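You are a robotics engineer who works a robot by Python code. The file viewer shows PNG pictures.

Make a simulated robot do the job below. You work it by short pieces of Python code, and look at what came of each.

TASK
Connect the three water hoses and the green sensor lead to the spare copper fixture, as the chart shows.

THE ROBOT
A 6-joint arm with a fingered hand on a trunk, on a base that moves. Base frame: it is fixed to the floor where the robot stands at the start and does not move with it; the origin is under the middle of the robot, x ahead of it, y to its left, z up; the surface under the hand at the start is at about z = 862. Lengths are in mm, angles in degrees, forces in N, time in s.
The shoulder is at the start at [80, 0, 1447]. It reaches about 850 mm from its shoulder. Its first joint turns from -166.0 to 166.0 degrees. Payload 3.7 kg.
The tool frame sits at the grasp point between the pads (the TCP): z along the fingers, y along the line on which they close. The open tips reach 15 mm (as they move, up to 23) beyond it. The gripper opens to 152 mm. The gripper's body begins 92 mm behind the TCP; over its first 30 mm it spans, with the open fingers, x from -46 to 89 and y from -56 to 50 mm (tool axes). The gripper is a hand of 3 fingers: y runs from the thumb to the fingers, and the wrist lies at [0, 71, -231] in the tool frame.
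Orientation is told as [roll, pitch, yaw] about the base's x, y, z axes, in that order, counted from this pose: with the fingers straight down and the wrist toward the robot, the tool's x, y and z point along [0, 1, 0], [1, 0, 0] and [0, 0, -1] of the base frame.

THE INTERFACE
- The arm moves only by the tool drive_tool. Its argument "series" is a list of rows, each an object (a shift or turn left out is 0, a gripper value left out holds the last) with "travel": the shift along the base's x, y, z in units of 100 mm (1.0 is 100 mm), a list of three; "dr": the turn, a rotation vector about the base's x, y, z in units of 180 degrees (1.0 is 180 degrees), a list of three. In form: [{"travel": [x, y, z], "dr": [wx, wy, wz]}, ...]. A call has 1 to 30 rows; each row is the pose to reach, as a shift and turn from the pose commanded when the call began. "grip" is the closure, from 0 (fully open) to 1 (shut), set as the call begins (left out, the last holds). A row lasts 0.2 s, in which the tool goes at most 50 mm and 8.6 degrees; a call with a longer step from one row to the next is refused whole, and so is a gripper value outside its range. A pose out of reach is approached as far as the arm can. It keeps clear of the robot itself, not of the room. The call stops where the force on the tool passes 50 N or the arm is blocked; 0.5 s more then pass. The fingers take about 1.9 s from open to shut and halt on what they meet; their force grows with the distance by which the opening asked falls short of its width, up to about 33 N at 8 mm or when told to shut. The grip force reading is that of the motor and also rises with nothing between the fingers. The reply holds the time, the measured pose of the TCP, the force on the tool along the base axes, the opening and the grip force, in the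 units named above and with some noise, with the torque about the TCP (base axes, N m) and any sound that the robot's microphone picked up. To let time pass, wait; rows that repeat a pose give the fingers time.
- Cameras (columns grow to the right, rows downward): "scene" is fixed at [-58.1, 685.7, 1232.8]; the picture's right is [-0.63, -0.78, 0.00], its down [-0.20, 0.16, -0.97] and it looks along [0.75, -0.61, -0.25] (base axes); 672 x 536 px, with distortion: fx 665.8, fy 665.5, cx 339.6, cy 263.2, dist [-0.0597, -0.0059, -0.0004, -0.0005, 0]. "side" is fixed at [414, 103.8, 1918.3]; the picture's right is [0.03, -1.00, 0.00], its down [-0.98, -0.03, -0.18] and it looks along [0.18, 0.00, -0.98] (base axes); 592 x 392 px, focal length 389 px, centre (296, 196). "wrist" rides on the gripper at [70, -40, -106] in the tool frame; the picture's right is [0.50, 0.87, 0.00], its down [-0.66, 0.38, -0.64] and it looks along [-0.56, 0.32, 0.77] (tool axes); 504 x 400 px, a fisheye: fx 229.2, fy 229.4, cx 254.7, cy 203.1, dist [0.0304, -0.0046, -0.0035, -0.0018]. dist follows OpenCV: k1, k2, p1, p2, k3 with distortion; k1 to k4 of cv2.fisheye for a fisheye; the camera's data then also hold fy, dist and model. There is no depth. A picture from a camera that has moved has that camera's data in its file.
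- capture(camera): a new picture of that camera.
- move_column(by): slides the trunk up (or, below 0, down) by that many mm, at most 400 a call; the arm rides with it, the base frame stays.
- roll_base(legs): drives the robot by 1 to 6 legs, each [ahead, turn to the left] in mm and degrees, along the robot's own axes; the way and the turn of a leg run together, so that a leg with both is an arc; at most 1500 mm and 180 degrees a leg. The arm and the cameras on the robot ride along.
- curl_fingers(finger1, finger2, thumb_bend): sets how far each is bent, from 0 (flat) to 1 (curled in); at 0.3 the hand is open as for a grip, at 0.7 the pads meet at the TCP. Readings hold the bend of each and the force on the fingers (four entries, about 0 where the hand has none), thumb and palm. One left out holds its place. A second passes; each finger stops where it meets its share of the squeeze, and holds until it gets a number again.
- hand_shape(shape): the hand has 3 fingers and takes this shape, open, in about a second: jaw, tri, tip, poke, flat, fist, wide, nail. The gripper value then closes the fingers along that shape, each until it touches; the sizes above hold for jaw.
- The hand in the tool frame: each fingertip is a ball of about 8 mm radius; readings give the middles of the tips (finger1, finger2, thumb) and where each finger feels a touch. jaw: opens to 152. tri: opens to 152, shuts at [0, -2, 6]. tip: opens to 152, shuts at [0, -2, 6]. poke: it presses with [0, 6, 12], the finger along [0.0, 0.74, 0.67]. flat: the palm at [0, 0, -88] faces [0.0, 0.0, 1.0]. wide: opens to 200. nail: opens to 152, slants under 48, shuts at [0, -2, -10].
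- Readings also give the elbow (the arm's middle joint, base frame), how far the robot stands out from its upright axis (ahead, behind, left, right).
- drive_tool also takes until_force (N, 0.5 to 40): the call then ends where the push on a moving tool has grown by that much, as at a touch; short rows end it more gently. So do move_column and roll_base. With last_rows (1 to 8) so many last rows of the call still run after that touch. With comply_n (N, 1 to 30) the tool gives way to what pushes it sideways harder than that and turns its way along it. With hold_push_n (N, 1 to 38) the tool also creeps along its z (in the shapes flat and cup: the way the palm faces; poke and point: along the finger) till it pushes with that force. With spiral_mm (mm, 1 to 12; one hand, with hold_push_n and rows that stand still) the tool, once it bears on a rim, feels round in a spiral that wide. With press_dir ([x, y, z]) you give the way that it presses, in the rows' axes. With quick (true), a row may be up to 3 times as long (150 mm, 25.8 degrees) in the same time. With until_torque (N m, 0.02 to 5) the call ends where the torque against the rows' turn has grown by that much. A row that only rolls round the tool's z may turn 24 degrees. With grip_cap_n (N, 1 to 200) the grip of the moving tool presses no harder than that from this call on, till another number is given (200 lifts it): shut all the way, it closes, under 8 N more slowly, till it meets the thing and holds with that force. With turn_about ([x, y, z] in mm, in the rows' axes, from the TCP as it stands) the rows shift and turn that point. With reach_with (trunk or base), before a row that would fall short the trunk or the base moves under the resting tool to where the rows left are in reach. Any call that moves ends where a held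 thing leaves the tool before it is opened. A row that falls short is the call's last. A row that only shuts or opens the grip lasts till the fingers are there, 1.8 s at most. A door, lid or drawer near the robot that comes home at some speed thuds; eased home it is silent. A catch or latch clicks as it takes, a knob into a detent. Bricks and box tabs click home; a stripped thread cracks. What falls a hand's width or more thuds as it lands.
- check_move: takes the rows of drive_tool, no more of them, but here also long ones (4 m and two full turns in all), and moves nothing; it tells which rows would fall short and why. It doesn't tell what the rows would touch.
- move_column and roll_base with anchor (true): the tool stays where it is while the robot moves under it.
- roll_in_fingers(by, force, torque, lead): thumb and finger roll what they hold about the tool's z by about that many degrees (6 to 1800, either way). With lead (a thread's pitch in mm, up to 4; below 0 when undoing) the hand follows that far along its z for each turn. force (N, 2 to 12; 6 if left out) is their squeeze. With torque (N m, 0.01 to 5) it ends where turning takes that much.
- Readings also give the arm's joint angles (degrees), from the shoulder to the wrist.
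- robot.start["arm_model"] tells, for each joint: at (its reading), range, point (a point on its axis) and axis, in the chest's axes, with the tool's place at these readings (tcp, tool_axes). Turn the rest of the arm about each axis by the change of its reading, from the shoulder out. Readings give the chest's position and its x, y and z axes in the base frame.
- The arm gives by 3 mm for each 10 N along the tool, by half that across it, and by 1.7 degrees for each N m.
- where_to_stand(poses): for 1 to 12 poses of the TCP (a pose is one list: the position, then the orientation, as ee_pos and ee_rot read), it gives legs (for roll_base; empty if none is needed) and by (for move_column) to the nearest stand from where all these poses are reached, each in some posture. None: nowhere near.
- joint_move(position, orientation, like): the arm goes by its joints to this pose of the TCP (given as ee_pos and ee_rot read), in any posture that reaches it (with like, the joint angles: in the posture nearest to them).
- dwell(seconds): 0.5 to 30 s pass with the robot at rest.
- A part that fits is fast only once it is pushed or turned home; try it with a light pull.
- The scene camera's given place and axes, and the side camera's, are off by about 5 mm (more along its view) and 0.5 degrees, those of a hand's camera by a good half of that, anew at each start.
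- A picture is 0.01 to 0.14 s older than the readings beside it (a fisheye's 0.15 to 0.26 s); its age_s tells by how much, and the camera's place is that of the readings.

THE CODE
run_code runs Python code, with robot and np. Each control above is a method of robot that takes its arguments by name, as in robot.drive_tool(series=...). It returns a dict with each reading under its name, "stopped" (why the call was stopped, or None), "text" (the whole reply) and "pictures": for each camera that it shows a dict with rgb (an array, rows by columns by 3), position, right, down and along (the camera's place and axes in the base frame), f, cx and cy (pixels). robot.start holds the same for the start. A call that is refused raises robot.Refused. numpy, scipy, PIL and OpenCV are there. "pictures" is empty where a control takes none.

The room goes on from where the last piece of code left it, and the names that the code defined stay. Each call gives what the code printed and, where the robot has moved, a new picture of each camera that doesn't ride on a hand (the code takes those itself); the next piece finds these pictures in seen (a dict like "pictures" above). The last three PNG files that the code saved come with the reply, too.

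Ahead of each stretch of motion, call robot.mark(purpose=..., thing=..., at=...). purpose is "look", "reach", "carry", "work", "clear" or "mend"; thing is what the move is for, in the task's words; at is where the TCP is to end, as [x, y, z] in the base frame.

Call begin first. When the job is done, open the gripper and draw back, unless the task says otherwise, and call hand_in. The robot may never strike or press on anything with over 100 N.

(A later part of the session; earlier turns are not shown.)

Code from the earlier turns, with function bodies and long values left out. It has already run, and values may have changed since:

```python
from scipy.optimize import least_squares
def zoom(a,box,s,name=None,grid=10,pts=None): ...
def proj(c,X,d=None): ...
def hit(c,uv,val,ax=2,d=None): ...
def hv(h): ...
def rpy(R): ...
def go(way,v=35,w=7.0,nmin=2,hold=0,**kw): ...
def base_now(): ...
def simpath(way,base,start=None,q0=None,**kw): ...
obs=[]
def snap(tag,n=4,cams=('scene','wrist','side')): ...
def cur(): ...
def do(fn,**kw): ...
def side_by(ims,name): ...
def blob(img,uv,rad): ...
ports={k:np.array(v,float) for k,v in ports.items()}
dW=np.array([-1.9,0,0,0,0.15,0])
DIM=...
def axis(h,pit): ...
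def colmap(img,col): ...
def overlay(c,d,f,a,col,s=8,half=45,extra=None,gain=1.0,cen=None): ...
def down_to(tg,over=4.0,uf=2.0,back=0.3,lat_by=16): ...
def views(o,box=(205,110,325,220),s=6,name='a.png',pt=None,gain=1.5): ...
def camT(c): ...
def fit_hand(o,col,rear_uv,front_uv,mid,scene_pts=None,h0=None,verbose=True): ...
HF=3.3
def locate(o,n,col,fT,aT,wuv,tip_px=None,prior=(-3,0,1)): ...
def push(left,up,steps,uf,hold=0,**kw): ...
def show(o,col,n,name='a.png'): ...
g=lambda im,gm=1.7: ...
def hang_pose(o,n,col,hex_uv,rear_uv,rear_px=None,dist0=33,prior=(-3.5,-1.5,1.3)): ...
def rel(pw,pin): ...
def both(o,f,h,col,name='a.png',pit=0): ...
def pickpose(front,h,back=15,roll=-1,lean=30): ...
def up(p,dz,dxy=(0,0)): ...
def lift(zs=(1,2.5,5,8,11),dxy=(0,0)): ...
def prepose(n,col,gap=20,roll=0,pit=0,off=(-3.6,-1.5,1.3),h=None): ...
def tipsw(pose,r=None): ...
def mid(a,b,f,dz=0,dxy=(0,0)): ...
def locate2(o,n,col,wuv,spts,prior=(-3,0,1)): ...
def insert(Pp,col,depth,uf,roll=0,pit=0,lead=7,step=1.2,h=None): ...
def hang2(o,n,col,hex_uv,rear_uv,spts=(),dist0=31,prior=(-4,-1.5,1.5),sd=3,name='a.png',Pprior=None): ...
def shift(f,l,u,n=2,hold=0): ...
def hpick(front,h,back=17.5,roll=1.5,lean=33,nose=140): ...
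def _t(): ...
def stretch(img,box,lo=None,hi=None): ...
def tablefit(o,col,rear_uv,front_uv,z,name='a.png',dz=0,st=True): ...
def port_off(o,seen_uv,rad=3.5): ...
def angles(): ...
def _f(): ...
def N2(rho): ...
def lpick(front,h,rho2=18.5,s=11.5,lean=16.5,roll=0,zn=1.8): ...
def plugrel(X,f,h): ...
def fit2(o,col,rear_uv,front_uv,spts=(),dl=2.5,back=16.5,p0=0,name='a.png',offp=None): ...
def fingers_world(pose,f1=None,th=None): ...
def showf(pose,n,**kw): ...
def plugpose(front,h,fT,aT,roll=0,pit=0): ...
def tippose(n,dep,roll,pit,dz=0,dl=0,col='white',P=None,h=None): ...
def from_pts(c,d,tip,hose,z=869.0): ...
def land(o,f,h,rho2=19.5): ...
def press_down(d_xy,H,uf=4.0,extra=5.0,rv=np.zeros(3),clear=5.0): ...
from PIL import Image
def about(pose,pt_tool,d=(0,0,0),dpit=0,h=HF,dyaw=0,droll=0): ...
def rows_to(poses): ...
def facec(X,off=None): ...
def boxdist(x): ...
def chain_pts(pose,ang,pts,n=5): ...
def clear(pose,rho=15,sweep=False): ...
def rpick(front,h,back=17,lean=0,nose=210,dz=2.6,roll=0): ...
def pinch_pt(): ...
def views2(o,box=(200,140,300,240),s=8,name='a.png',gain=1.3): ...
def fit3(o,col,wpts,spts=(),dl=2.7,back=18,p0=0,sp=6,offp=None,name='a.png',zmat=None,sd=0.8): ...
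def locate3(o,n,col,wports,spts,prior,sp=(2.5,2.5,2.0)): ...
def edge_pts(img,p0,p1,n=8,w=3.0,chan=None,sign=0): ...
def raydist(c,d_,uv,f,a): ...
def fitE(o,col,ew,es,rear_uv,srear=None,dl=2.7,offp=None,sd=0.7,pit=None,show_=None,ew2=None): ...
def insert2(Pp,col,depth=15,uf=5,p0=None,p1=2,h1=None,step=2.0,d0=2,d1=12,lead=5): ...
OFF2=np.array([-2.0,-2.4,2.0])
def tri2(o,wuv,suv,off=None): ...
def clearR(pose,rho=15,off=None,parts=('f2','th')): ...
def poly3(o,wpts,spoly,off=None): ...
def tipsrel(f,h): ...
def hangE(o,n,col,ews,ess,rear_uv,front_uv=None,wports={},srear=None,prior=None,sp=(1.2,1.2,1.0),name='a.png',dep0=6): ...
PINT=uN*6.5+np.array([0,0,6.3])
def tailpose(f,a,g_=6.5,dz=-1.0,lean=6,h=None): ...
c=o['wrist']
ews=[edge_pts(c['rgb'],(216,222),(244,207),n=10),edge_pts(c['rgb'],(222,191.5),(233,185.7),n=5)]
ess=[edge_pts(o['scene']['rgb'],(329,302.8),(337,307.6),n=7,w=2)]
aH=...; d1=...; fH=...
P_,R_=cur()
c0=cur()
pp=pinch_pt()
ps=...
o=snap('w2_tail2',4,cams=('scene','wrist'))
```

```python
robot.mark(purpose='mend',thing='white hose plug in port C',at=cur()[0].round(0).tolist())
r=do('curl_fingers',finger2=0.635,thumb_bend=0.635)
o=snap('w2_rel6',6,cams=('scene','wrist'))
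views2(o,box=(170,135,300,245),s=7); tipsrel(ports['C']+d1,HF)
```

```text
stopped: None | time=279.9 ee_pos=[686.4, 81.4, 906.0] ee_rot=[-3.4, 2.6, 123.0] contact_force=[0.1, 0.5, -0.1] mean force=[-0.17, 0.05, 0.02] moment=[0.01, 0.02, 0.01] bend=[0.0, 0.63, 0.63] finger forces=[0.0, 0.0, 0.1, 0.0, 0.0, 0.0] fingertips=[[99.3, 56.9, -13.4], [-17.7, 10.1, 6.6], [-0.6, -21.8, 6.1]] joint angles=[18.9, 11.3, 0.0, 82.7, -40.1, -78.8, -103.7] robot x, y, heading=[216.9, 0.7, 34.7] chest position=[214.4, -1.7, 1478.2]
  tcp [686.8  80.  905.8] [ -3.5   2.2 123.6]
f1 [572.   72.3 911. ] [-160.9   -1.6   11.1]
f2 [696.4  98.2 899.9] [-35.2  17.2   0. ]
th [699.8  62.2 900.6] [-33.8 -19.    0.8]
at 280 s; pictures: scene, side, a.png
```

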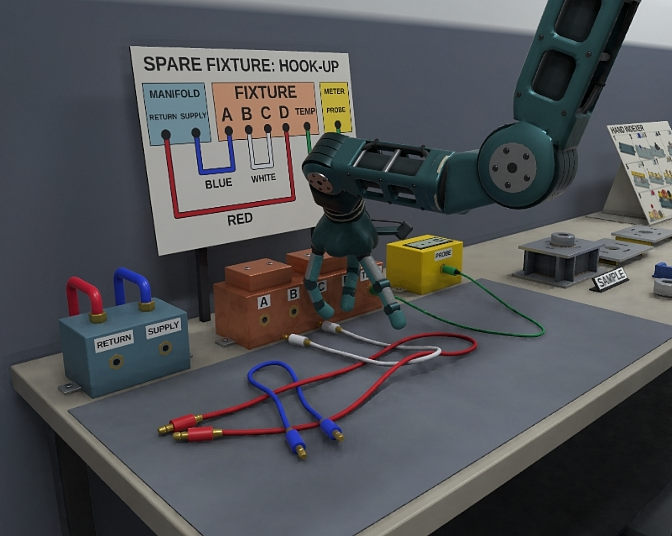

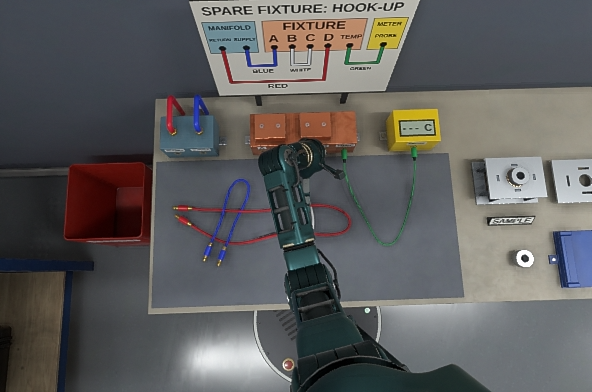

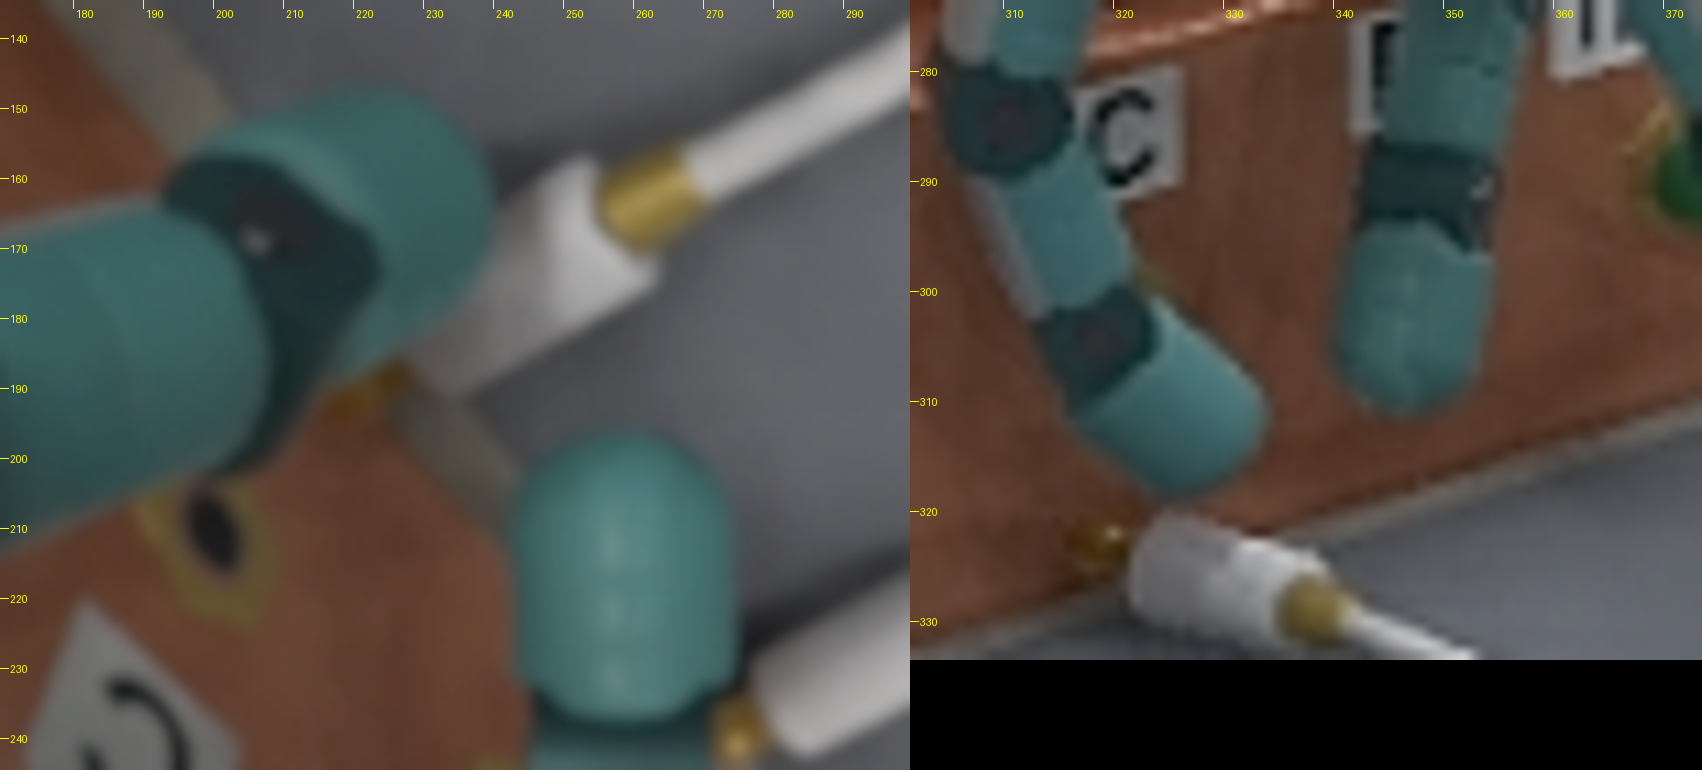

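```python
for x in obs:
    r_=x['r']
    ff=r_.get('finger forces')
    if ff is None: continue
    if max(ff)>0.8:
        tp=np.array(r_['fingertips']); rho=np.hypot(tp[:,0],tp[:,1])
        print(f"{x['tag']:14s} t={r_['time']:.0f} F={np.round(r_.get('mean force',r_['contact_force']),1).tolist()} bend={r_['bend']} ff={[ff[0],ff[1],ff[4]]} rho={rho.round(1).tolist()} z={tp[:,2].tolist()} gf={r_.get('grasp_force')}")
```

```text
2.1] rho=[18.8, 114.9, 5.1] z=[8.2, -13.8, 4.4] gf=1.4
behind2        t=84 F=[-0.6, 0.6, 0.0] bend=[0.71, 0.0, 0.69] ff=[3.4, 0.1, 1.1] rho=[8.1, 114.9, 9.4] z=[3.9, -13.8, 6.0] gf=2.5
pushed         t=88 F=[0.4, -0.1, -0.2] bend=[0.69, 0.0, 0.69] ff=[1.3, 0.0, 1.2] rho=[10.1, 114.9, 9.3] z=[6.6, -13.8, 6.4] gf=1.5
equ2           t=93 F=[-0.8, 0.1, 0.4] bend=[0.64, 0.0, 0.7] ff=[7.7, 0.0, 7.7] rho=[20.2, 114.9, 6.7] z=[6.6, -13.8, 6.2] gf=7.5
equ3           t=94 F=[-1.8, 0.4, -0.1] bend=[0.62, 0.0, 0.7] ff=[5.1, 0.1, 5.3] rho=[20.9, 114.9, 8.2] z=[11.4, -13.8, 5.6] gf=5.1
push3          t=95 F=[-4.5, -0.0, -0.9] bend=[0.61, 0.0, 0.7] ff=[5.3, 0.0, 4.9] rho=[21.1, 114.9, 7.1] z=[13.6, -13.8, 4.7] gf=5.4
push4          t=97 F=[-5.7, -1.2, -0.7] bend=[0.61, 0.0, 0.7] ff=[5.1, 0.0, 5.3] rho=[20.9, 114.9, 7.1] z=[11.8, -13.8, 4.7] gf=4.7
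push5          t=98 F=[-5.2, -0.8, -1.9] bend=[0.61, 0.0, 0.7] ff=[4.8, 0.0, 4.4] rho=[19.1, 114.9, 7.1] z=[11.3, -13.8, 4.7] gf=4.5
resume         t=98 F=[-5.2, -0.8, -1.9] bend=[0.61, 0.0, 0.7] ff=[4.8, 0.0, 4.4] rho=[19.1, 114.9, 7.1] z=[11.3, -13.8, 4.7] gf=4.5
tail           t=108 F=[-0.1, 0.2, 0.1] bend=[0.67, 0.0, 0.69] ff=[3.3, 0.1, 2.6] rho=[13.9, 114.9, 9.0] z=[7.2, -13.8, 5.7] gf=2.5
pushed         t=112 F=[-7.6, 0.4, -0.3] bend=[0.66, 0.0, 0.7] ff=[6.2, 0.1, 8.1] rho=[16.3, 114.9, 10.8] z=[5.7, -13.8, 7.2] gf=7.1
pushed2        t=114 F=[-2.3, -2.0, -1.1] bend=[0.65, 0.0, 0.7] ff=[8.8, 0.1, 11.3] rho=[16.0, 114.9, 9.9] z=[9.0, -13.8, 7.3] gf=9.3
pushed3        t=116 F=[-7.2, -0.7, 0.3] bend=[0.65, 0.0, 0.7] ff=[8.6, 0.0, 10.3] rho=[16.4, 114.9, 9.0] z=[7.9, -13.8, 6.6] gf=9.8
pull           t=117 F=[2.8, 0.8, 0.2] bend=[0.65, 0.0, 0.7] ff=[8.2, 0.0, 7.5] rho=[17.5, 114.9, 9.8] z=[6.3, -13.8, 6.7] gf=7.3
G2down         t=125 F=[0.3, -1.6, 0.7] bend=[0.59, 0.0, 0.69] ff=[1.5, 0.0, 0.0] rho=[29.2, 114.9, 9.8] z=[6.0, -13.8, 5.8] gf=0.3
G2grip         t=126 F=[-0.8, -0.7, 3.0] bend=[0.63, 0.0, 0.69] ff=[6.1, 0.0, 1.9] rho=[20.6, 114.9, 9.8] z=[9.0, -13.8, 5.8] gf=3.6
G2lift         t=128 F=[-0.3, -0.9, 4.6] bend=[0.63, 0.0, 0.67] ff=[3.1, 0.0, 0.6] rho=[20.6, 114.9, 10.8] z=[9.0, -13.8, 3.6] gf=2.0
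G2unload       t=129 F=[0.2, -0.6, 1.2] bend=[0.63, 0.0, 0.7] ff=[2.4, 0.1, 4.2] rho=[18.2, 114.9, 10.4] z=[10.4, -13.8, 7.9] gf=3.6
G2down2        t=134 F=[-0.2, 0.1, 2.2] bend=[0.6, 0.0, 0.7] ff=[0.0, 0.0, 2.0] rho=[27.4, 114.9, 8.3] z=[5.4, -13.8, 7.7] gf=1.2
G2grip2        t=136 F=[0.0, -1.0, 3.4] bend=[0.66, 0.0, 0.67] ff=[7.0, 0.1, 8.5] rho=[15.6, 114.9, 13.0] z=[7.4, -13.8, 4.8] gf=7.8
G2lift2        t=137 F=[0.3, 0.2, -0.2] bend=[0.68, 0.0, 0.63] ff=[6.8, 0.0, 7.2] rho=[12.3, 114.9, 15.8] z=[4.6, -13.8, 3.0] gf=6.8
preTEMP        t=140 F=[0.1, -0.2, -0.5] bend=[0.68, 0.0, 0.63] ff=[6.7, 0.0, 7.2] rho=[12.3, 114.9, 15.8] z=[4.6, -13.8, 3.0] gf=6.6
inTEMP         t=144 F=[-0.5, -0.9, -0.1] bend=[0.69, 0.0, 0.63] ff=[6.2, 0.0, 6.9] rho=[11.9, 114.9, 15.8] z=[4.6, -13.8, 3.0] gf=6.4
inTEMP2        t=146 F=[-6.0, -1.6, 3.6] bend=[0.7, 0.0, 0.63] ff=[6.1, 0.0, 6.2] rho=[11.2, 114.9, 15.2] z=[3.7, -13.8, 2.3] gf=6.6
tailTEMP       t=151 F=[-0.5, -0.4, -0.2] bend=[0.67, 0.0, 0.7] ff=[1.9, 0.0, 2.3] rho=[14.1, 114.9, 8.1] z=[6.6, -13.8, 6.2] gf=2.2
homeTEMP       t=155 F=[-5.7, -1.2, 2.4] bend=[0.65, 0.0, 0.7] ff=[4.0, 0.1, 9.1] rho=[16.9, 114.9, 10.8] z=[6.7, -13.8, 7.9] gf=6.6
pushTEMP2      t=161 F=[-9.0, 1.6, 0.3] bend=[0.66, 0.0, 0.7] ff=[7.3, 0.0, 1.6] rho=[16.9, 114.9, 10.5] z=[6.8, -13.8, 7.3] gf=3.7
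pushTEMP3      t=164 F=[-3.6, -0.9, -0.1] bend=[0.65, 0.0, 0.68] ff=[7.8, 0.0, 8.9] rho=[16.9, 114.9, 11.3] z=[6.8, -13.8, 6.3] gf=8.3
pullTEMP       t=166 F=[3.0, -0.2, -0.1] bend=[0.66, 0.0, 0.69] ff=[7.2, 0.0, 9.3] rho=[16.9, 114.9, 9.0] z=[6.8, -13.8, 5.6] gf=8.5
W1down         t=190 F=[-0.1, 0.3, 2.3] bend=[0.58, 0.0, 0.69] ff=[1.7, 0.0, 0.2] rho=[30.9, 114.9, 9.5] z=[7.4, -13.8, 6.9] gf=0.7
W1grip         t=192 F=[-0.4, 0.3, 3.2] bend=[0.66, 0.0, 0.66] ff=[7.3, 0.1, 11.1] rho=[17.0, 114.9, 12.9] z=[5.4, -13.8, 4.6] gf=8.9
W1down2        t=197 F=[0.1, -1.2, 3.1] bend=[0.6, 0.0, 0.69] ff=[2.9, 0.0, 0.7] rho=[28.2, 114.9, 10.0] z=[6.9, -13.8, 6.1] gf=1.8
W1grip2        t=199 F=[-0.6, 0.4, 3.6] bend=[0.63, 0.0, 0.7] ff=[8.4, 0.0, 4.5] rho=[20.2, 114.9, 9.7] z=[8.6, -13.8, 7.4] gf=6.3
W1down4        t=207 F=[0.3, 0.6, 1.9] bend=[0.63, 0.65, 0.62] ff=[0.0, 2.5, 0.0] rho=[21.7, 18.6, 22.3] z=[5.4, 5.7, 5.7] gf=1.1
W1down5        t=208 F=[0.7, -0.3, 0.7] bend=[0.63, 0.66, 0.62] ff=[0.0, 1.0, 0.3] rho=[21.7, 19.4, 22.3] z=[5.4, 4.2, 5.7] gf=0.8
W1grip3        t=211 F=[-1.3, -1.1, 8.1] bend=[0.66, 0.63, 0.61] ff=[5.6, 2.2, 1.0] rho=[13.1, 21.5, 19.6] z=[6.2, 5.7, 3.5] gf=4.3
W1grip3b       t=212 F=[0.2, 1.0, 7.7] bend=[0.66, 0.64, 0.64] ff=[3.4, 6.6, 2.5] rho=[15.4, 18.3, 16.4] z=[8.5, 7.1, 4.1] gf=5.6
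W1grip3c       t=213 F=[0.7, 1.6, 4.9] bend=[0.66, 0.29, 0.64] ff=[7.9, 0.0, 2.7] rho=[15.6, 85.5, 16.4] z=[7.1, 4.0, 4.1] gf=5.4
W1test         t=215 F=[0.3, 0.2, -0.2] bend=[0.65, 0.07, 0.64] ff=[2.2, 0.0, 1.8] rho=[16.3, 110.8, 15.9] z=[7.9, -8.4, 3.7] gf=1.9
preB           t=218 F=[0.2, -0.2, -0.2] bend=[0.65, 0.07, 0.64] ff=[1.8, 0.0, 2.0] rho=[16.3, 110.8, 15.9] z=[7.9, -8.4, 3.7] gf=2.4
W2press        t=228 F=[0.9, -0.1, 1.8] bend=[0.63, 0.66, 0.63] ff=[0.1, 2.1, 0.1] rho=[20.7, 17.0, 22.9] z=[5.6, 5.4, 6.2] gf=1.5
W2press2       t=228 F=[0.9, -0.1, 1.8] bend=[0.63, 0.66, 0.63] ff=[0.1, 2.1, 0.1] rho=[20.7, 17.0, 22.9] z=[5.6, 5.4, 6.2] gf=1.5
W2press3       t=233 F=[1.1, -0.3, 3.4] bend=[0.63, 0.65, 0.63] ff=[0.1, 2.4, 0.1] rho=[20.7, 19.5, 22.9] z=[5.6, 2.8, 6.2] gf=1.1
w2_resume      t=233 F=[1.1, -0.3, 3.4] bend=[0.63, 0.65, 0.63] ff=[0.1, 2.4, 0.1] rho=[20.7, 19.5, 22.9] z=[5.6, 2.8, 6.2] gf=1.1
w2_resume      t=233 F=[1.1, -0.3, 3.4] bend=[0.63, 0.65, 0.63] ff=[0.1, 2.4, 0.1] rho=[20.7, 19.5, 22.9] z=[5.6, 2.8, 6.2] gf=1.1
w2_closed      t=234 F=[0.2, 0.2, 3.0] bend=[0.66, 0.65, 0.68] ff=[8.7, 1.9, 7.6] rho=[14.6, 19.5, 14.2] z=[6.7, 2.8, 7.0] gf=9.2
w2_lift        t=236 F=[0.0, -0.6, 0.5] bend=[0.66, 0.65, 0.67] ff=[6.3, 0.2, 5.9] rho=[15.9, 19.5, 13.7] z=[5.3, 2.8, 5.8] gf=6.4
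w2_closed2     t=249 F=[0.2, 0.7, 2.4] bend=[0.0, 0.66, 0.65] ff=[0.0, 8.5, 8.3] rho=[114.4, 16.4, 14.5] z=[-13.4, 5.4, 4.3] gf=8.1
w2_pre         t=250 F=[-0.3, 1.0, 0.2] bend=[0.0, 0.66, 0.66] ff=[0.0, 8.3, 8.5] rho=[114.4, 16.4, 13.3] z=[-13.4, 5.4, 3.3] gf=8.6
w2_in          t=253 F=[-1.6, 1.5, 1.4] bend=[0.0, 0.66, 0.68] ff=[0.1, 3.0, 2.0] rho=[114.4, 14.7, 17.8] z=[-13.4, 9.3, 10.3] gf=2.6
w2_in          t=253 F=[-1.6, 1.5, 1.4] bend=[0.0, 0.66, 0.68] ff=[0.1, 3.0, 2.0] rho=[114.4, 14.7, 17.8] z=[-13.4, 9.3, 10.3] gf=2.6
w2_in2         t=253 F=[-1.6, 1.5, 1.4] bend=[0.0, 0.66, 0.68] ff=[0.1, 3.0, 2.0] rho=[114.4, 14.7, 17.8] z=[-13.4, 9.3, 10.3] gf=2.6
w2_hang        t=255 F=[-2.4, 0.5, 1.4] bend=[0.0, 0.71, 0.63] ff=[0.1, 0.0, 2.3] rho=[114.4, 6.0, 24.9] z=[-13.4, 4.3, 8.4] gf=1.0
w2_closed3     t=261 F=[0.1, 0.8, 2.8] bend=[0.0, 0.65, 0.66] ff=[0.0, 10.7, 7.4] rho=[114.4, 15.7, 13.6] z=[-13.4, 7.2, 4.9] gf=9.0
w2_closed3b    t=262 F=[-0.6, 0.7, 4.8] bend=[0.0, 0.67, 0.67] ff=[0.0, 3.8, 5.6] rho=[114.4, 11.9, 20.0] z=[-13.4, 8.7, 9.8] gf=4.8
w2_closed4     t=266 F=[0.0, 0.1, 1.6] bend=[0.0, 0.66, 0.67] ff=[0.0, 8.9, 8.1] rho=[114.4, 15.0, 14.7] z=[-13.4, 7.2, 7.5] gf=8.6
w2_pre4        t=268 F=[0.3, 0.7, 0.3] bend=[0.0, 0.67, 0.67] ff=[0.0, 7.6, 7.5] rho=[114.4, 15.0, 15.1] z=[-13.4, 7.2, 6.1] gf=7.5
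w2_in4         t=270 F=[-1.6, 0.8, 0.4] bend=[0.0, 0.66, 0.67] ff=[0.0, 3.2, 3.3] rho=[114.4, 15.3, 13.8] z=[-13.4, 5.9, 7.2] gf=3.4
w2_in4b        t=270 F=[-1.6, 0.8, 0.4] bend=[0.0, 0.66, 0.67] ff=[0.0, 3.2, 3.3] rho=[114.4, 15.3, 13.8] z=[-13.4, 5.9, 7.2] gf=3.4
w2_in5         t=273 F=[-1.0, -0.6, -0.7] bend=[0.0, 0.65, 0.69] ff=[0.0, 12.3, 14.1] rho=[114.4, 14.8, 8.8] z=[-13.4, 9.3, 5.7] gf=13.0
w2_tail1       t=277 F=[-0.1, 0.3, 0.1] bend=[0.0, 0.69, 0.67] ff=[0.0, 2.0, 1.6] rho=[114.4, 11.4, 13.9] z=[-13.4, 5.5, 6.6] gf=1.8
at 280 s; pictures: none, as the robot has not moved
```

```python
c=o['wrist']
ew=edge_pts(c['rgb'],(236,189.5),(259,176.5),n=10)
def matfit(o,col,ews,rear_uv,z=870.2,h0=HF,name='b.png',front_uv=None,d_=dW):
    D=DIM[col]; c=o['wrist']; b=hit(c,rear_uv,z,d=dW)
    def res(q):
        f=np.array([q[0],q[1],z]); a=hv(q[2]); R=[(proj(c,f-a*D['L'],dW)[0]-np.array(rear_uv))/.6,[q[3]/.3]]
        for e in ews: R.append([(raydist(c,dW,u,f,a)-D['r']-q[3])/.25 for u in e])
        if front_uv is not None: R.append((proj(c,f,dW)[0]-np.array(front_uv))/.8)
        return np.concatenate(R)
    s=least_squares(res,np.r_[(b+26*hv(h0))[:2],h0,0]); f=np.array([*s.x[:2],z]); h=s.x[2]
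    print('front',f.round(1),'heading %.1f dr %.1f rms %.2f'%(h,s.x[3],np.std(s.fun)),'face coords',facec(f,OFF2).round(1))
    if name: side_by([overlay(c,dW,f,hv(h),col,s=9,half=40,gain=1.3,extra=[(f-hv(h)*36,5,'cyan')])],name)
    return f,h
fW2,hW2=matfit(o,'white',[ew],(258,166))
print(port_off(o,{'C':(200,210.3),'D':proj(c,ports['D']+d1,dW)[0]},rad=5))
ot=[x for x in obs if x['tag']=='w2_tail0'][-1]
Image.fromarray(ot['wrist']['rgb'].astype(np.uint8)).resize((1008,800),Image.LANCZOS).save('w.png')
zoom(ot['scene']['rgb'],(330,290,490,380),8,grid=10).save('s.png')
```

```text
front [718.1  88.9 870.2] heading 10.6 dr -0.0 rms 0.15 face coords [-14.9 -47.  -30.6]
offset [-0.7 -1.6  1.6] [-0.6  0.5  0.5 -0.4 -0.1 -0.3  0.3]
[-0.7 -1.6  1.6]
at 280 s; pictures: b.png, w.png, s.png
```

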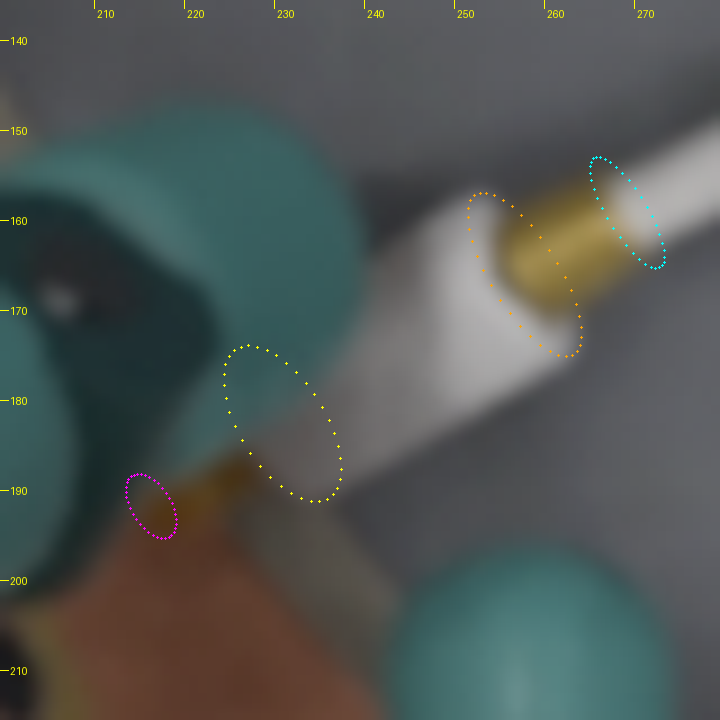

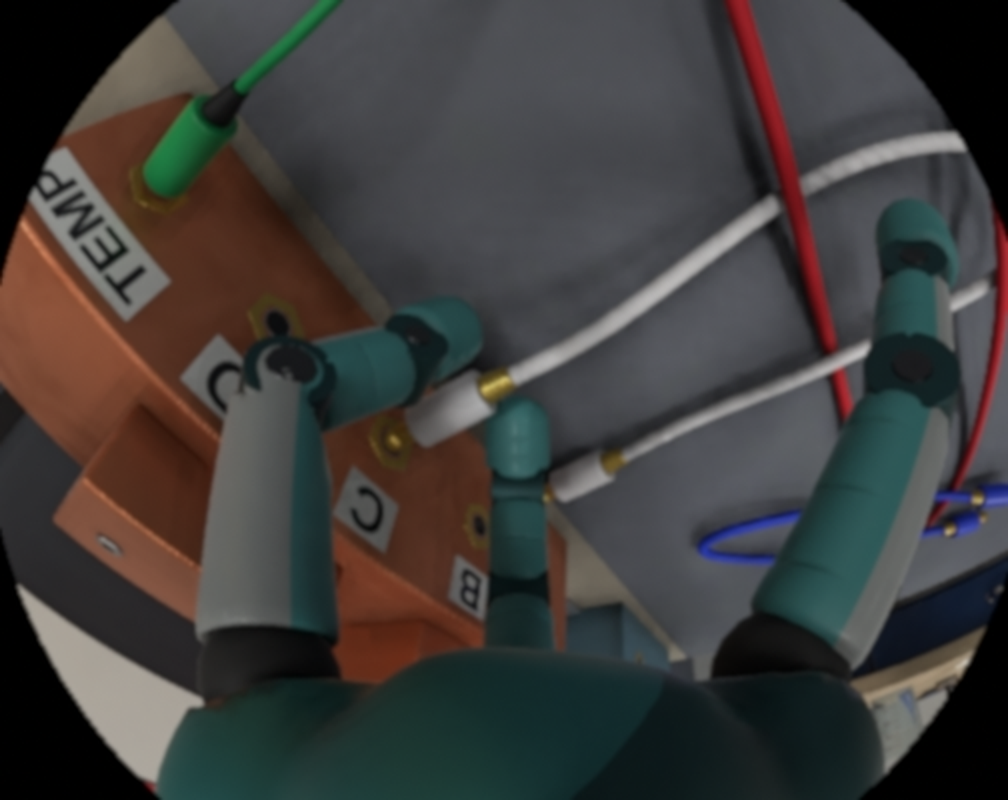

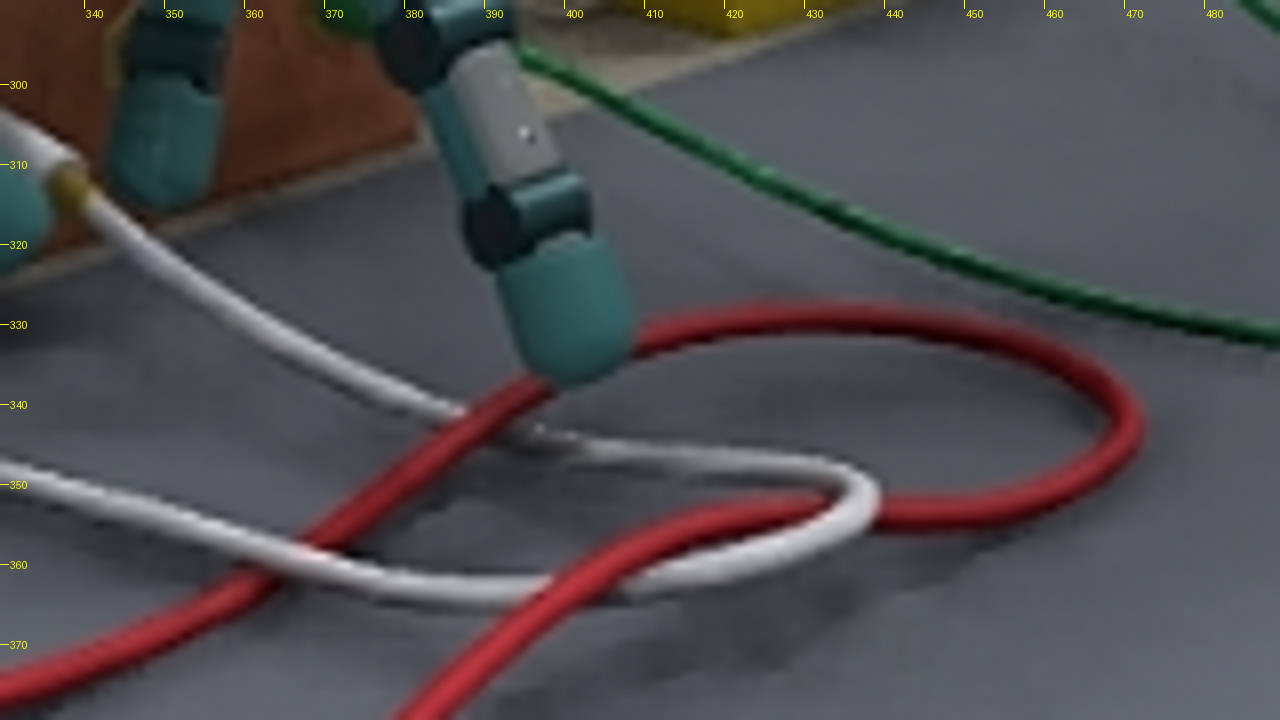

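```python
tg=rpick(fW2,hW2-0.6,back=19.5,lean=3); tg=(tg[0]-0.3*hv(hW2+90)-[0,0,0.3],tg[1]); print(tg[0]-cur()[0],clearR(tg,21,off=np.array([-0.7,-1.6,1.6])))
robot.mark(purpose='mend',thing='white hose plug',at=tg[0].round(0).tolist())
r=down_to(tg,over=3.2,uf=2.0,back=1.4,lat_by=17)
o=snap('w2_down5',4,cams=('scene','wrist'))
views2(o); tipsrel(fW2,hW2)
```

```text
[  4.7   3.9 -27.7] {'f2': 15.7, 'th': 5.5}
stopped: stopped in row 14: the force on the tool changed by as much as was asked; the commanded pose now lies on the row's line, as far along as the tool got | time=283.2 ee_pos=[689.8, 85.6, 878.0] ee_rot=[-2.4, 1.7, 129.3] contact_force=[0.0, 0.0, 2.1] moment=[0.06, -0.01, -0.02] bend=[0.0, 0.63, 0.62] finger forces=[0.1, 2.0, 0.0, 0.0, 0.0, 0.0] fingertips=[[99.3, 56.9, -13.4], [-17.7, 10.1, 6.6], [-0.6, -21.8, 6.1]] joint angles=[19.3, 12.1, 0.0, 75.8, -39.0, -70.7, -105.7] robot x, y, heading=[216.8, 0.7, 34.7] chest position=[213.9, -1.7, 1478.2]
  >> touch: [-, [-13.5, 13.4, 16.1], -]
  >> joints allow a turn about the tool's z of: [290.0, -50.0]
  >> stopped in row 14: the force on the tool changed by as much as was asked; the commanded pose now lies on the row's line, as far along as the tool got
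  tcp [690.4  84.  878.6] [ -2.6   1.5 129.9]
f1 [577.2  63.9 886. ] [-143.1    1.3   15.8]
f2 [697.9 103.2 872.5] [-17.3  17.7   2.3]
th [705.2  67.7 873.1] [-16.6 -18.4   2.9]
  touch [-22.1  18.5  -7.4]
at 283 s; pictures: scene, side, a.png
```

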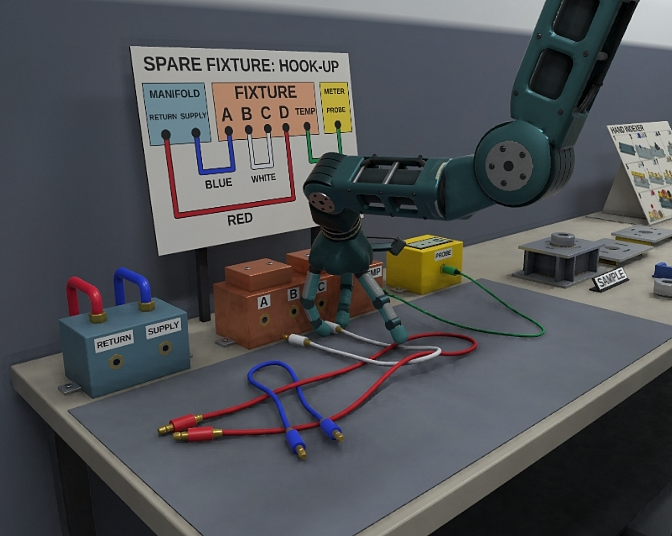

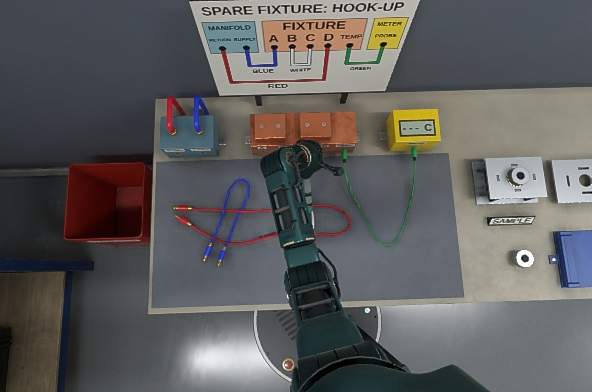

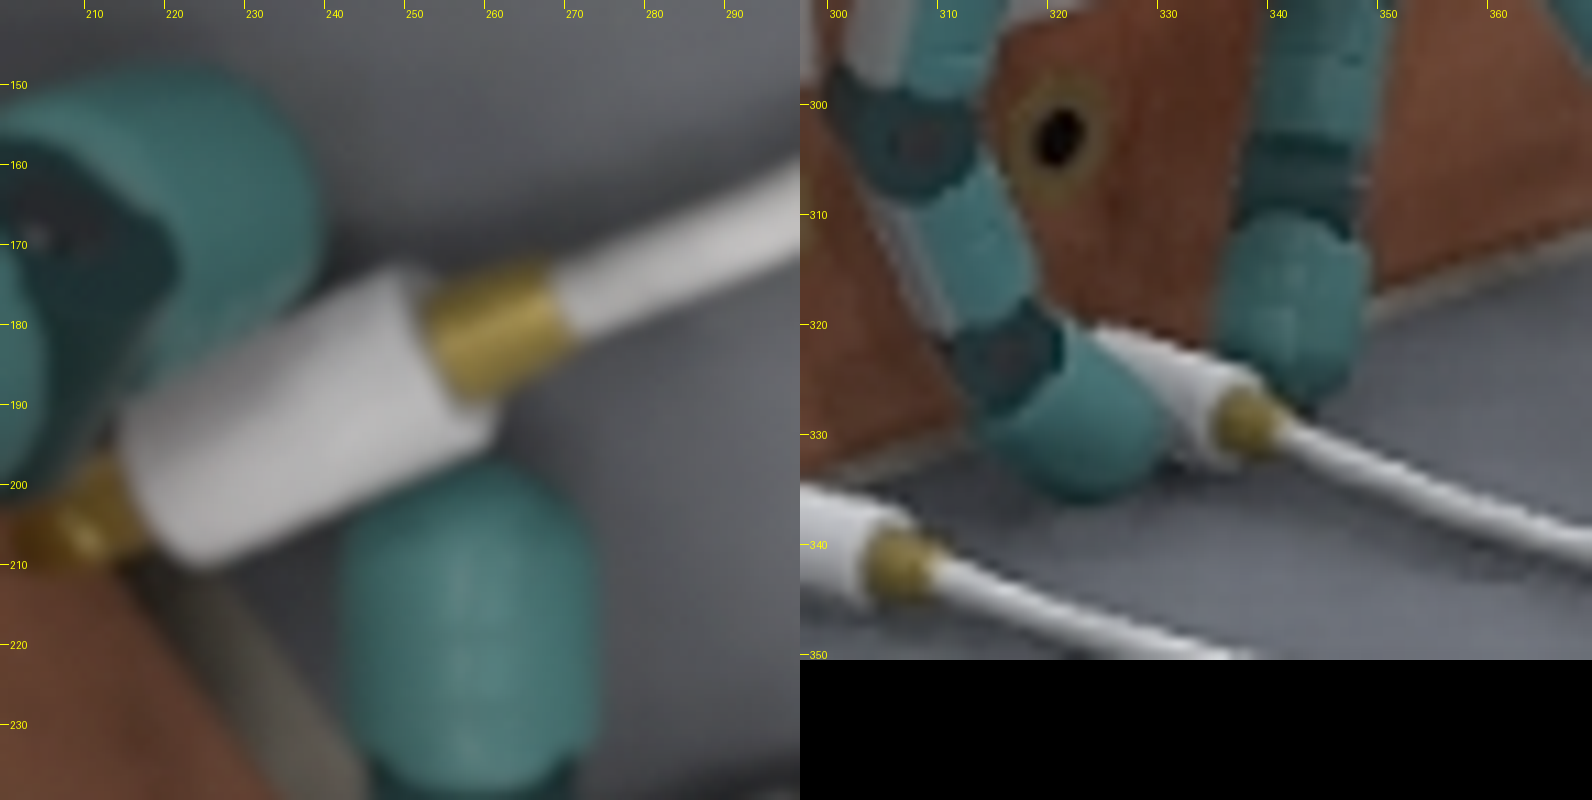

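```python
robot.mark(purpose='reach',thing='white hose plug',at=(cur()[0]+[1.3,0.2,1.8]).round(0).tolist())
r=do('drive_tool',series=[{'travel':[0.013,0.003,0.018]}]*2)
if max(r['finger forces'])<0.5:
    r=do('curl_fingers',finger2=0.675,thumb_bend=0.675)
o=snap('w2_closed5',4,cams=('scene','wrist'))
views2(o); tipsrel(fW2,hW2)
```

```text
stopped: None | time=284.1 ee_pos=[692.0, 85.9, 877.9] ee_rot=[-2.4, 1.7, 129.3] contact_force=[-0.7, 0.3, 0.2] moment=[0.05, 0.0, 0.03] bend=[0.0, 0.62, 0.63] finger forces=[0.0, 0.0, 0.1, 0.0, 0.0, 0.0] fingertips=[[99.3, 56.9, -13.4], [-20.7, 11.4, 5.4], [-0.6, -21.8, 6.1]] joint angles=[19.2, 12.4, 0.0, 75.5, -39.1, -70.8, -105.7] robot x, y, heading=[216.9, 0.7, 34.7] chest position=[214.1, -1.7, 1478.2]
  >> joints allow a turn about the tool's z of: [290.0, -50.0]
  tcp [691.1  84.2 878.8] [ -2.4   1.6 129.8]
stopped: None | time=285.3 ee_pos=[692.3, 86.0, 877.9] ee_rot=[-2.4, 1.7, 129.3] contact_force=[0.2, 0.3, 0.4] mean force=[0.42, 0.14, 0.47] moment=[0.02, -0.02, -0.01] bend=[0.0, 0.66, 0.67] finger forces=[0.1, 8.5, 0.1, 0.1, 8.1, 0.0] fingertips=[[99.3, 56.9, -13.4], [-12.7, 8.0, 7.5], [-0.5, -13.6, 6.0]] joint angles=[19.2, 12.4, 0.0, 75.6, -39.1, -70.8, -105.7] robot x, y, heading=[216.9, 0.7, 34.7] chest position=[214.4, -1.6, 1478.2]
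  >> touch: [-, [-9.5, 3.3, 8.8], [-2.8, -8.7, 6.4]]
  tcp [691.4  84.3 878.8] [ -2.4   1.6 129.8]
f1 [578.1  64.4 886.5] [-142.1    1.6   16.3]
f2 [696.4  98.6 871.6] [-19.6  13.6   1.4]
th [700.7  74.2 873.2] [-19.8 -11.2   3. ]
  touch [-20.    7.9   0.1]
  touch [-20.1  -5.8   2.6]
at 285 s; pictures: scene, side, a.png
```

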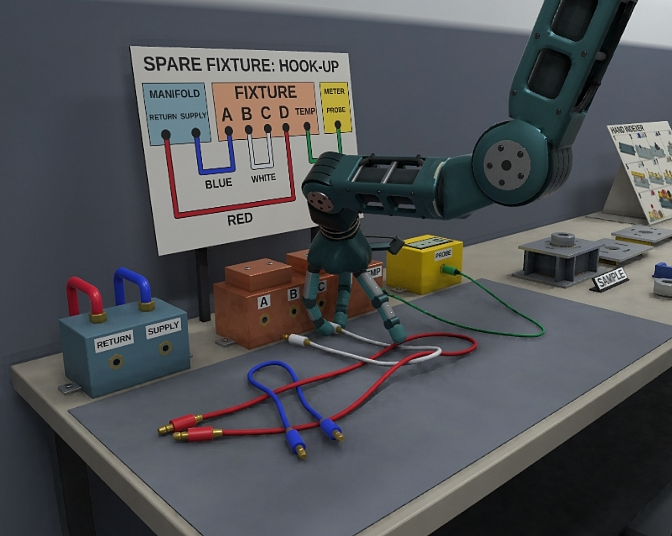

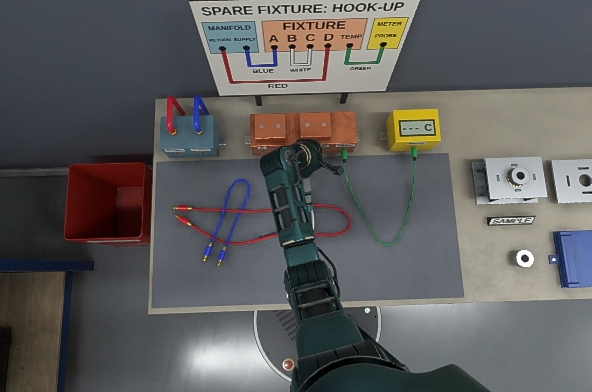

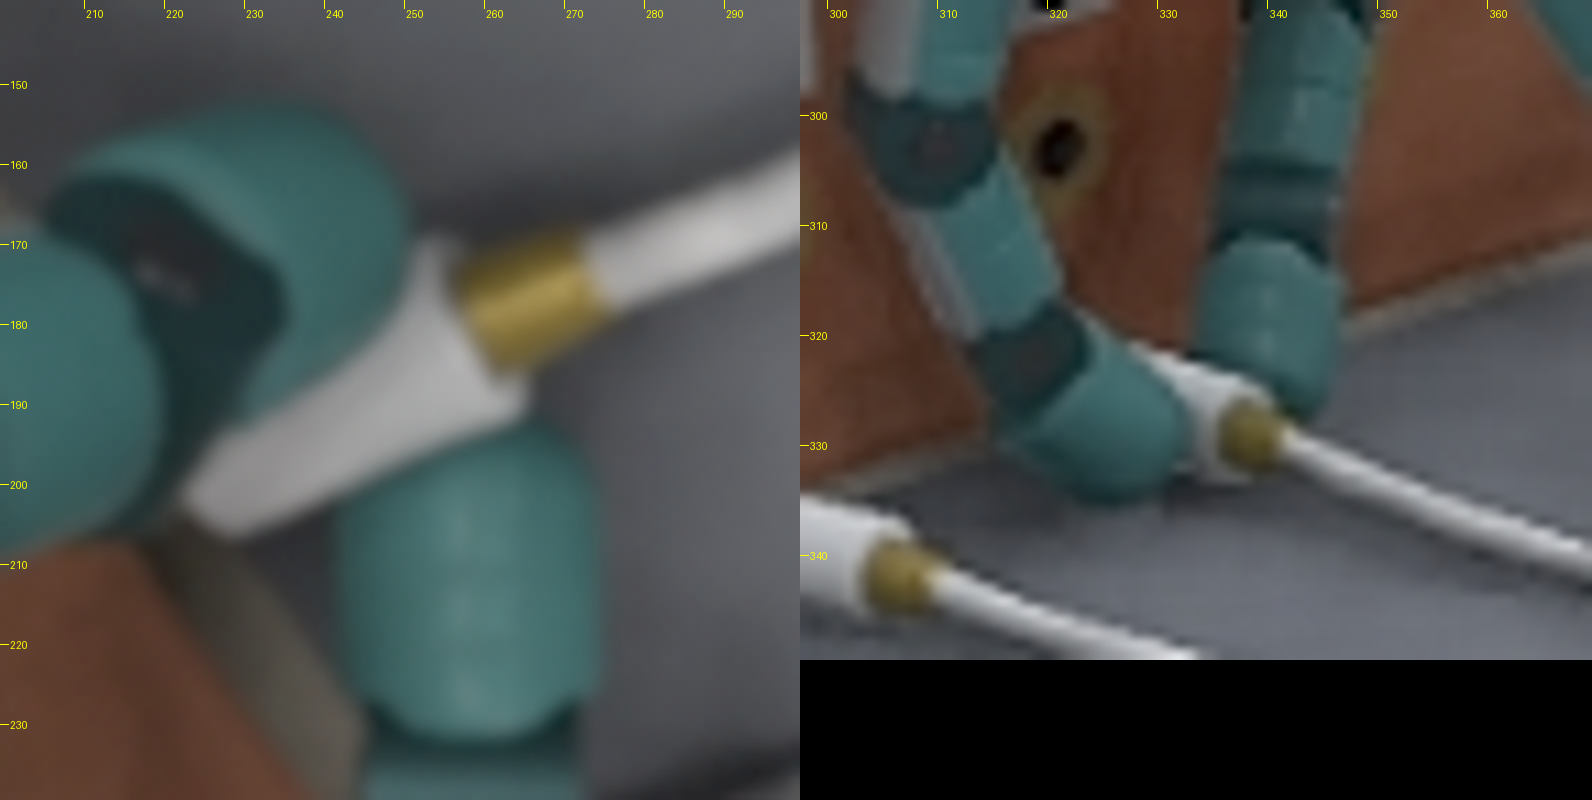

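```python
ew=edge_pts(o['wrist']['rgb'],(231,206),(262,192.5),n=12)
fT,aT,offS=fitE(o,'white',ew,None,(259.6,179.8),(341.2,329.2),dl=2.4,pit=0)
PC=ports['C']+np.array([-2.0,-1.7,1.6])
pre=tippose('C',-7,0,8.5,P=PC,h=4.5,dz=0.8)
c0=cur(); pp=pinch_pt()
w1=about(c0,pp,d=(-2.5,-0.3,3.5),dpit=0.8,h=8); w2=mid(c0,pre,0.5,dxy=(-2,0))
way=[w1,w2,pre]
print(simpath(way,base_now(),v=8,w=3)[0],pre[0],rpy(pre[1]),clearR(pre))
robot.mark(purpose='carry',thing='white hose plug to port C',at=pre[0].round(0).tolist())
r=go(way,v=8,w=3)
o=snap('w2_pre5',4,cams=('scene','wrist'))
views2(o,box=(135,135,300,265),s=6)
```

```text
front [717.3  88.8 869.4] head 10.6 pitch -0.0 off [ 2.9  2.5 -0.3] dr -0.5 tool [-22.4 -12.9  10.7] rms 0.65 [-0.2  0.9 -1.7 -0.   0.1  0.4  0.   0.7  0.1  0.5] pinch behind front 18.8 rel lean 2.8 nose 209.2
[44, 43, 42, 42, 42] [683.3  79.3 904.2] [ -9.9   5.5 123.2] {'f2': 25.5, 'th': 24.9}
stopped: None | time=286.8 ee_pos=[685.4, 80.7, 905.2] ee_rot=[-10.2, 5.7, 122.8] contact_force=[-1.1, -0.3, 0.0] moment=[0.03, 0.02, -0.02] bend=[0.0, 0.66, 0.67] finger forces=[0.1, 8.6, 0.0, 0.0, 8.4, 0.1] fingertips=[[99.3, 56.9, -13.4], [-13.0, 6.5, 6.8], [-0.1, -15.7, 6.1]] joint angles=[18.3, 5.8, 0.0, 88.0, -42.5, -73.3, -98.2] robot x, y, heading=[216.8, 0.7, 34.7] chest position=[214.2, -1.6, 1478.2]
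  >> touch: [-, [-10.0, 1.7, 8.6], [-2.7, -9.9, 7.7]]
  >> joints allow a turn about the tool's z of: [80.0, -50.0]
  tcp [683.6  79.6 905.2] [-10.2   5.5 123.3]
at 287 s; pictures: scene, side, a.png
```

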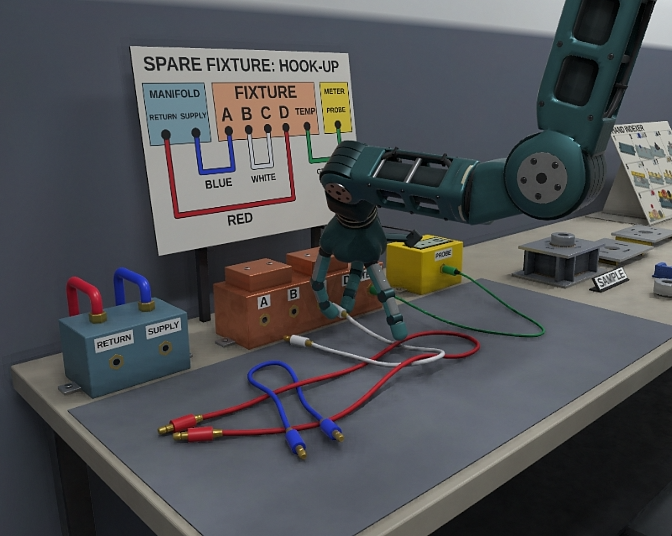

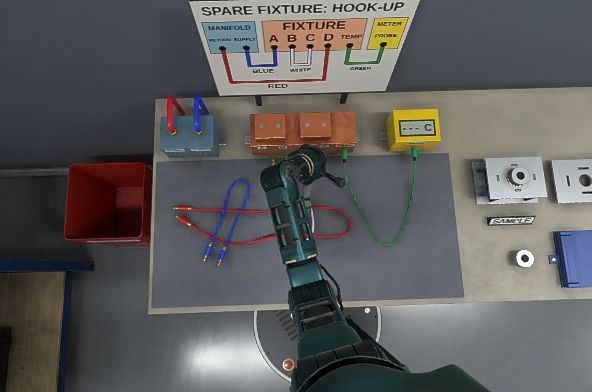

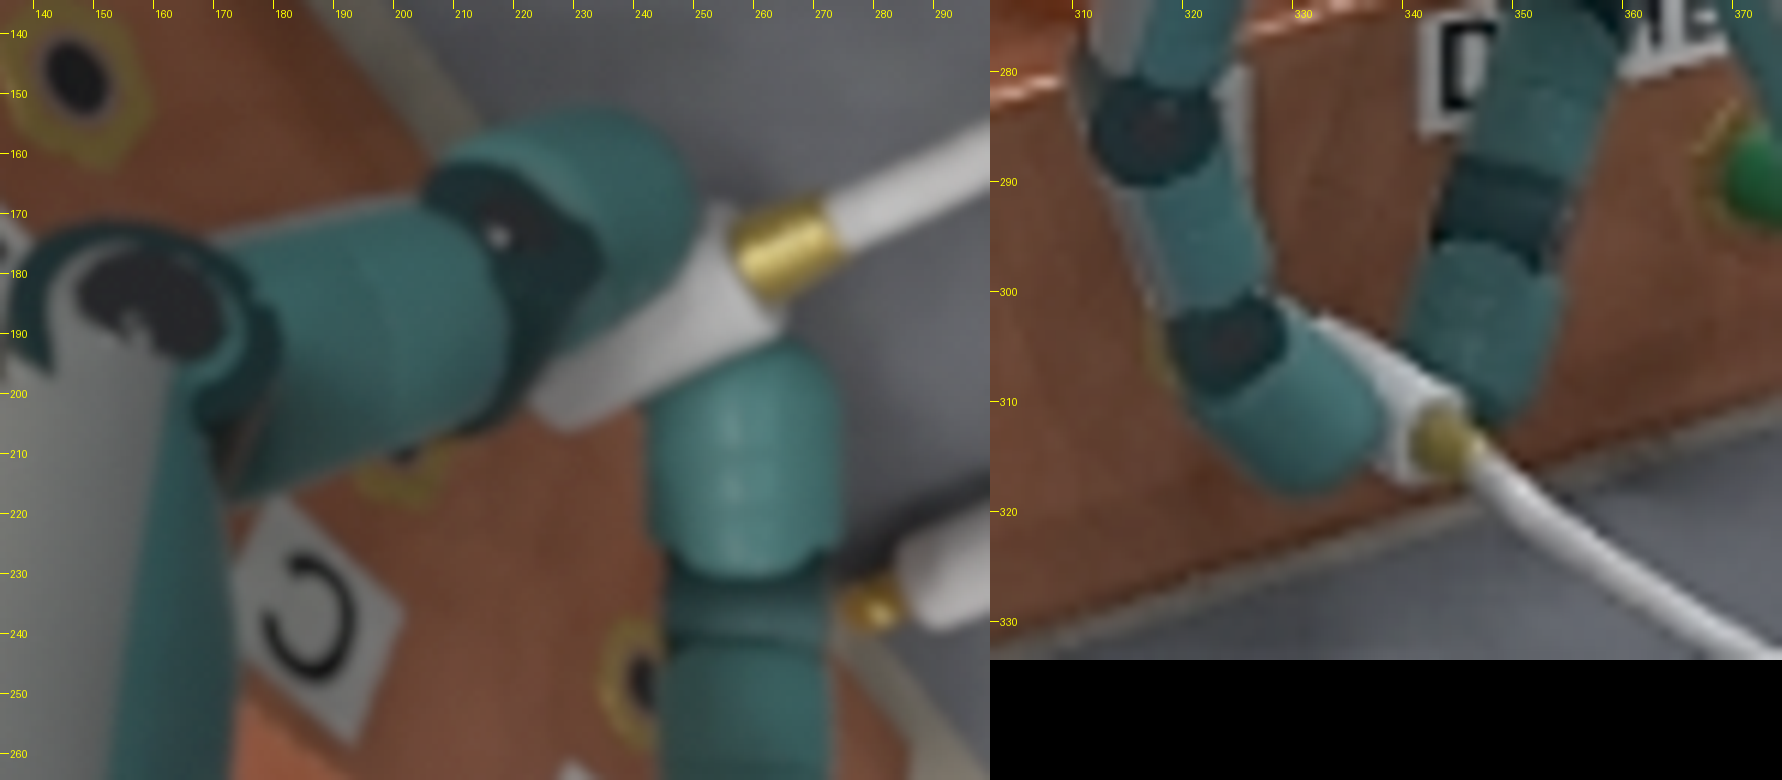

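```python
c=o['wrist']
ew=edge_pts(c['rgb'],(231,205),(262,190.7),n=12); es=edge_pts(o['scene']['rgb'],(334,302.8),(344,308.5),n=8,w=2)
fT,aT,offS=fitE(o,'white',ew,es,(259.2,178.2),(346.0,314.2),dl=2.4,show_='a.png')
wp={'D':(blob(c['rgb'],(147.3,147.5),5),.5),'B':((242.2,248.8),1.0),'C':((201,206.5),1.5)}; print(wp)
P1,d1=locate3(o,'C','white',wp,[],np.array([-2.0,-1.7,1.6]),sp=(1.5,1.5,1.2))
```

```text
front [710.4  80.8 900.7] head 6.1 pitch 10.0 off [ 3.4  3.7 -1.3] dr -0.2 tool [-21.6 -13.3   9.8] rms 0.67 [ 0.1  0.7 -1.  -0.2  0.3  0.6  0.5  0.3  0.1  0.5] pinch behind front 17.4 rel lean 1.5 nose 207.7
{'D': (array([147.2, 147.4]), 0.5), 'B': ((242.2, 248.8), 1.0), 'C': ((201, 206.5), 1.5)}
offset [-1.9 -1.7  2.4] port [733.5  82.7 901.2] ahead 7.4 left -0.2 up -2.3 [ 0.1 -0.   0.7  0.4  0.  -0.4 -0.  -0.4 -0.3]
at 287 s; pictures: a.png
```

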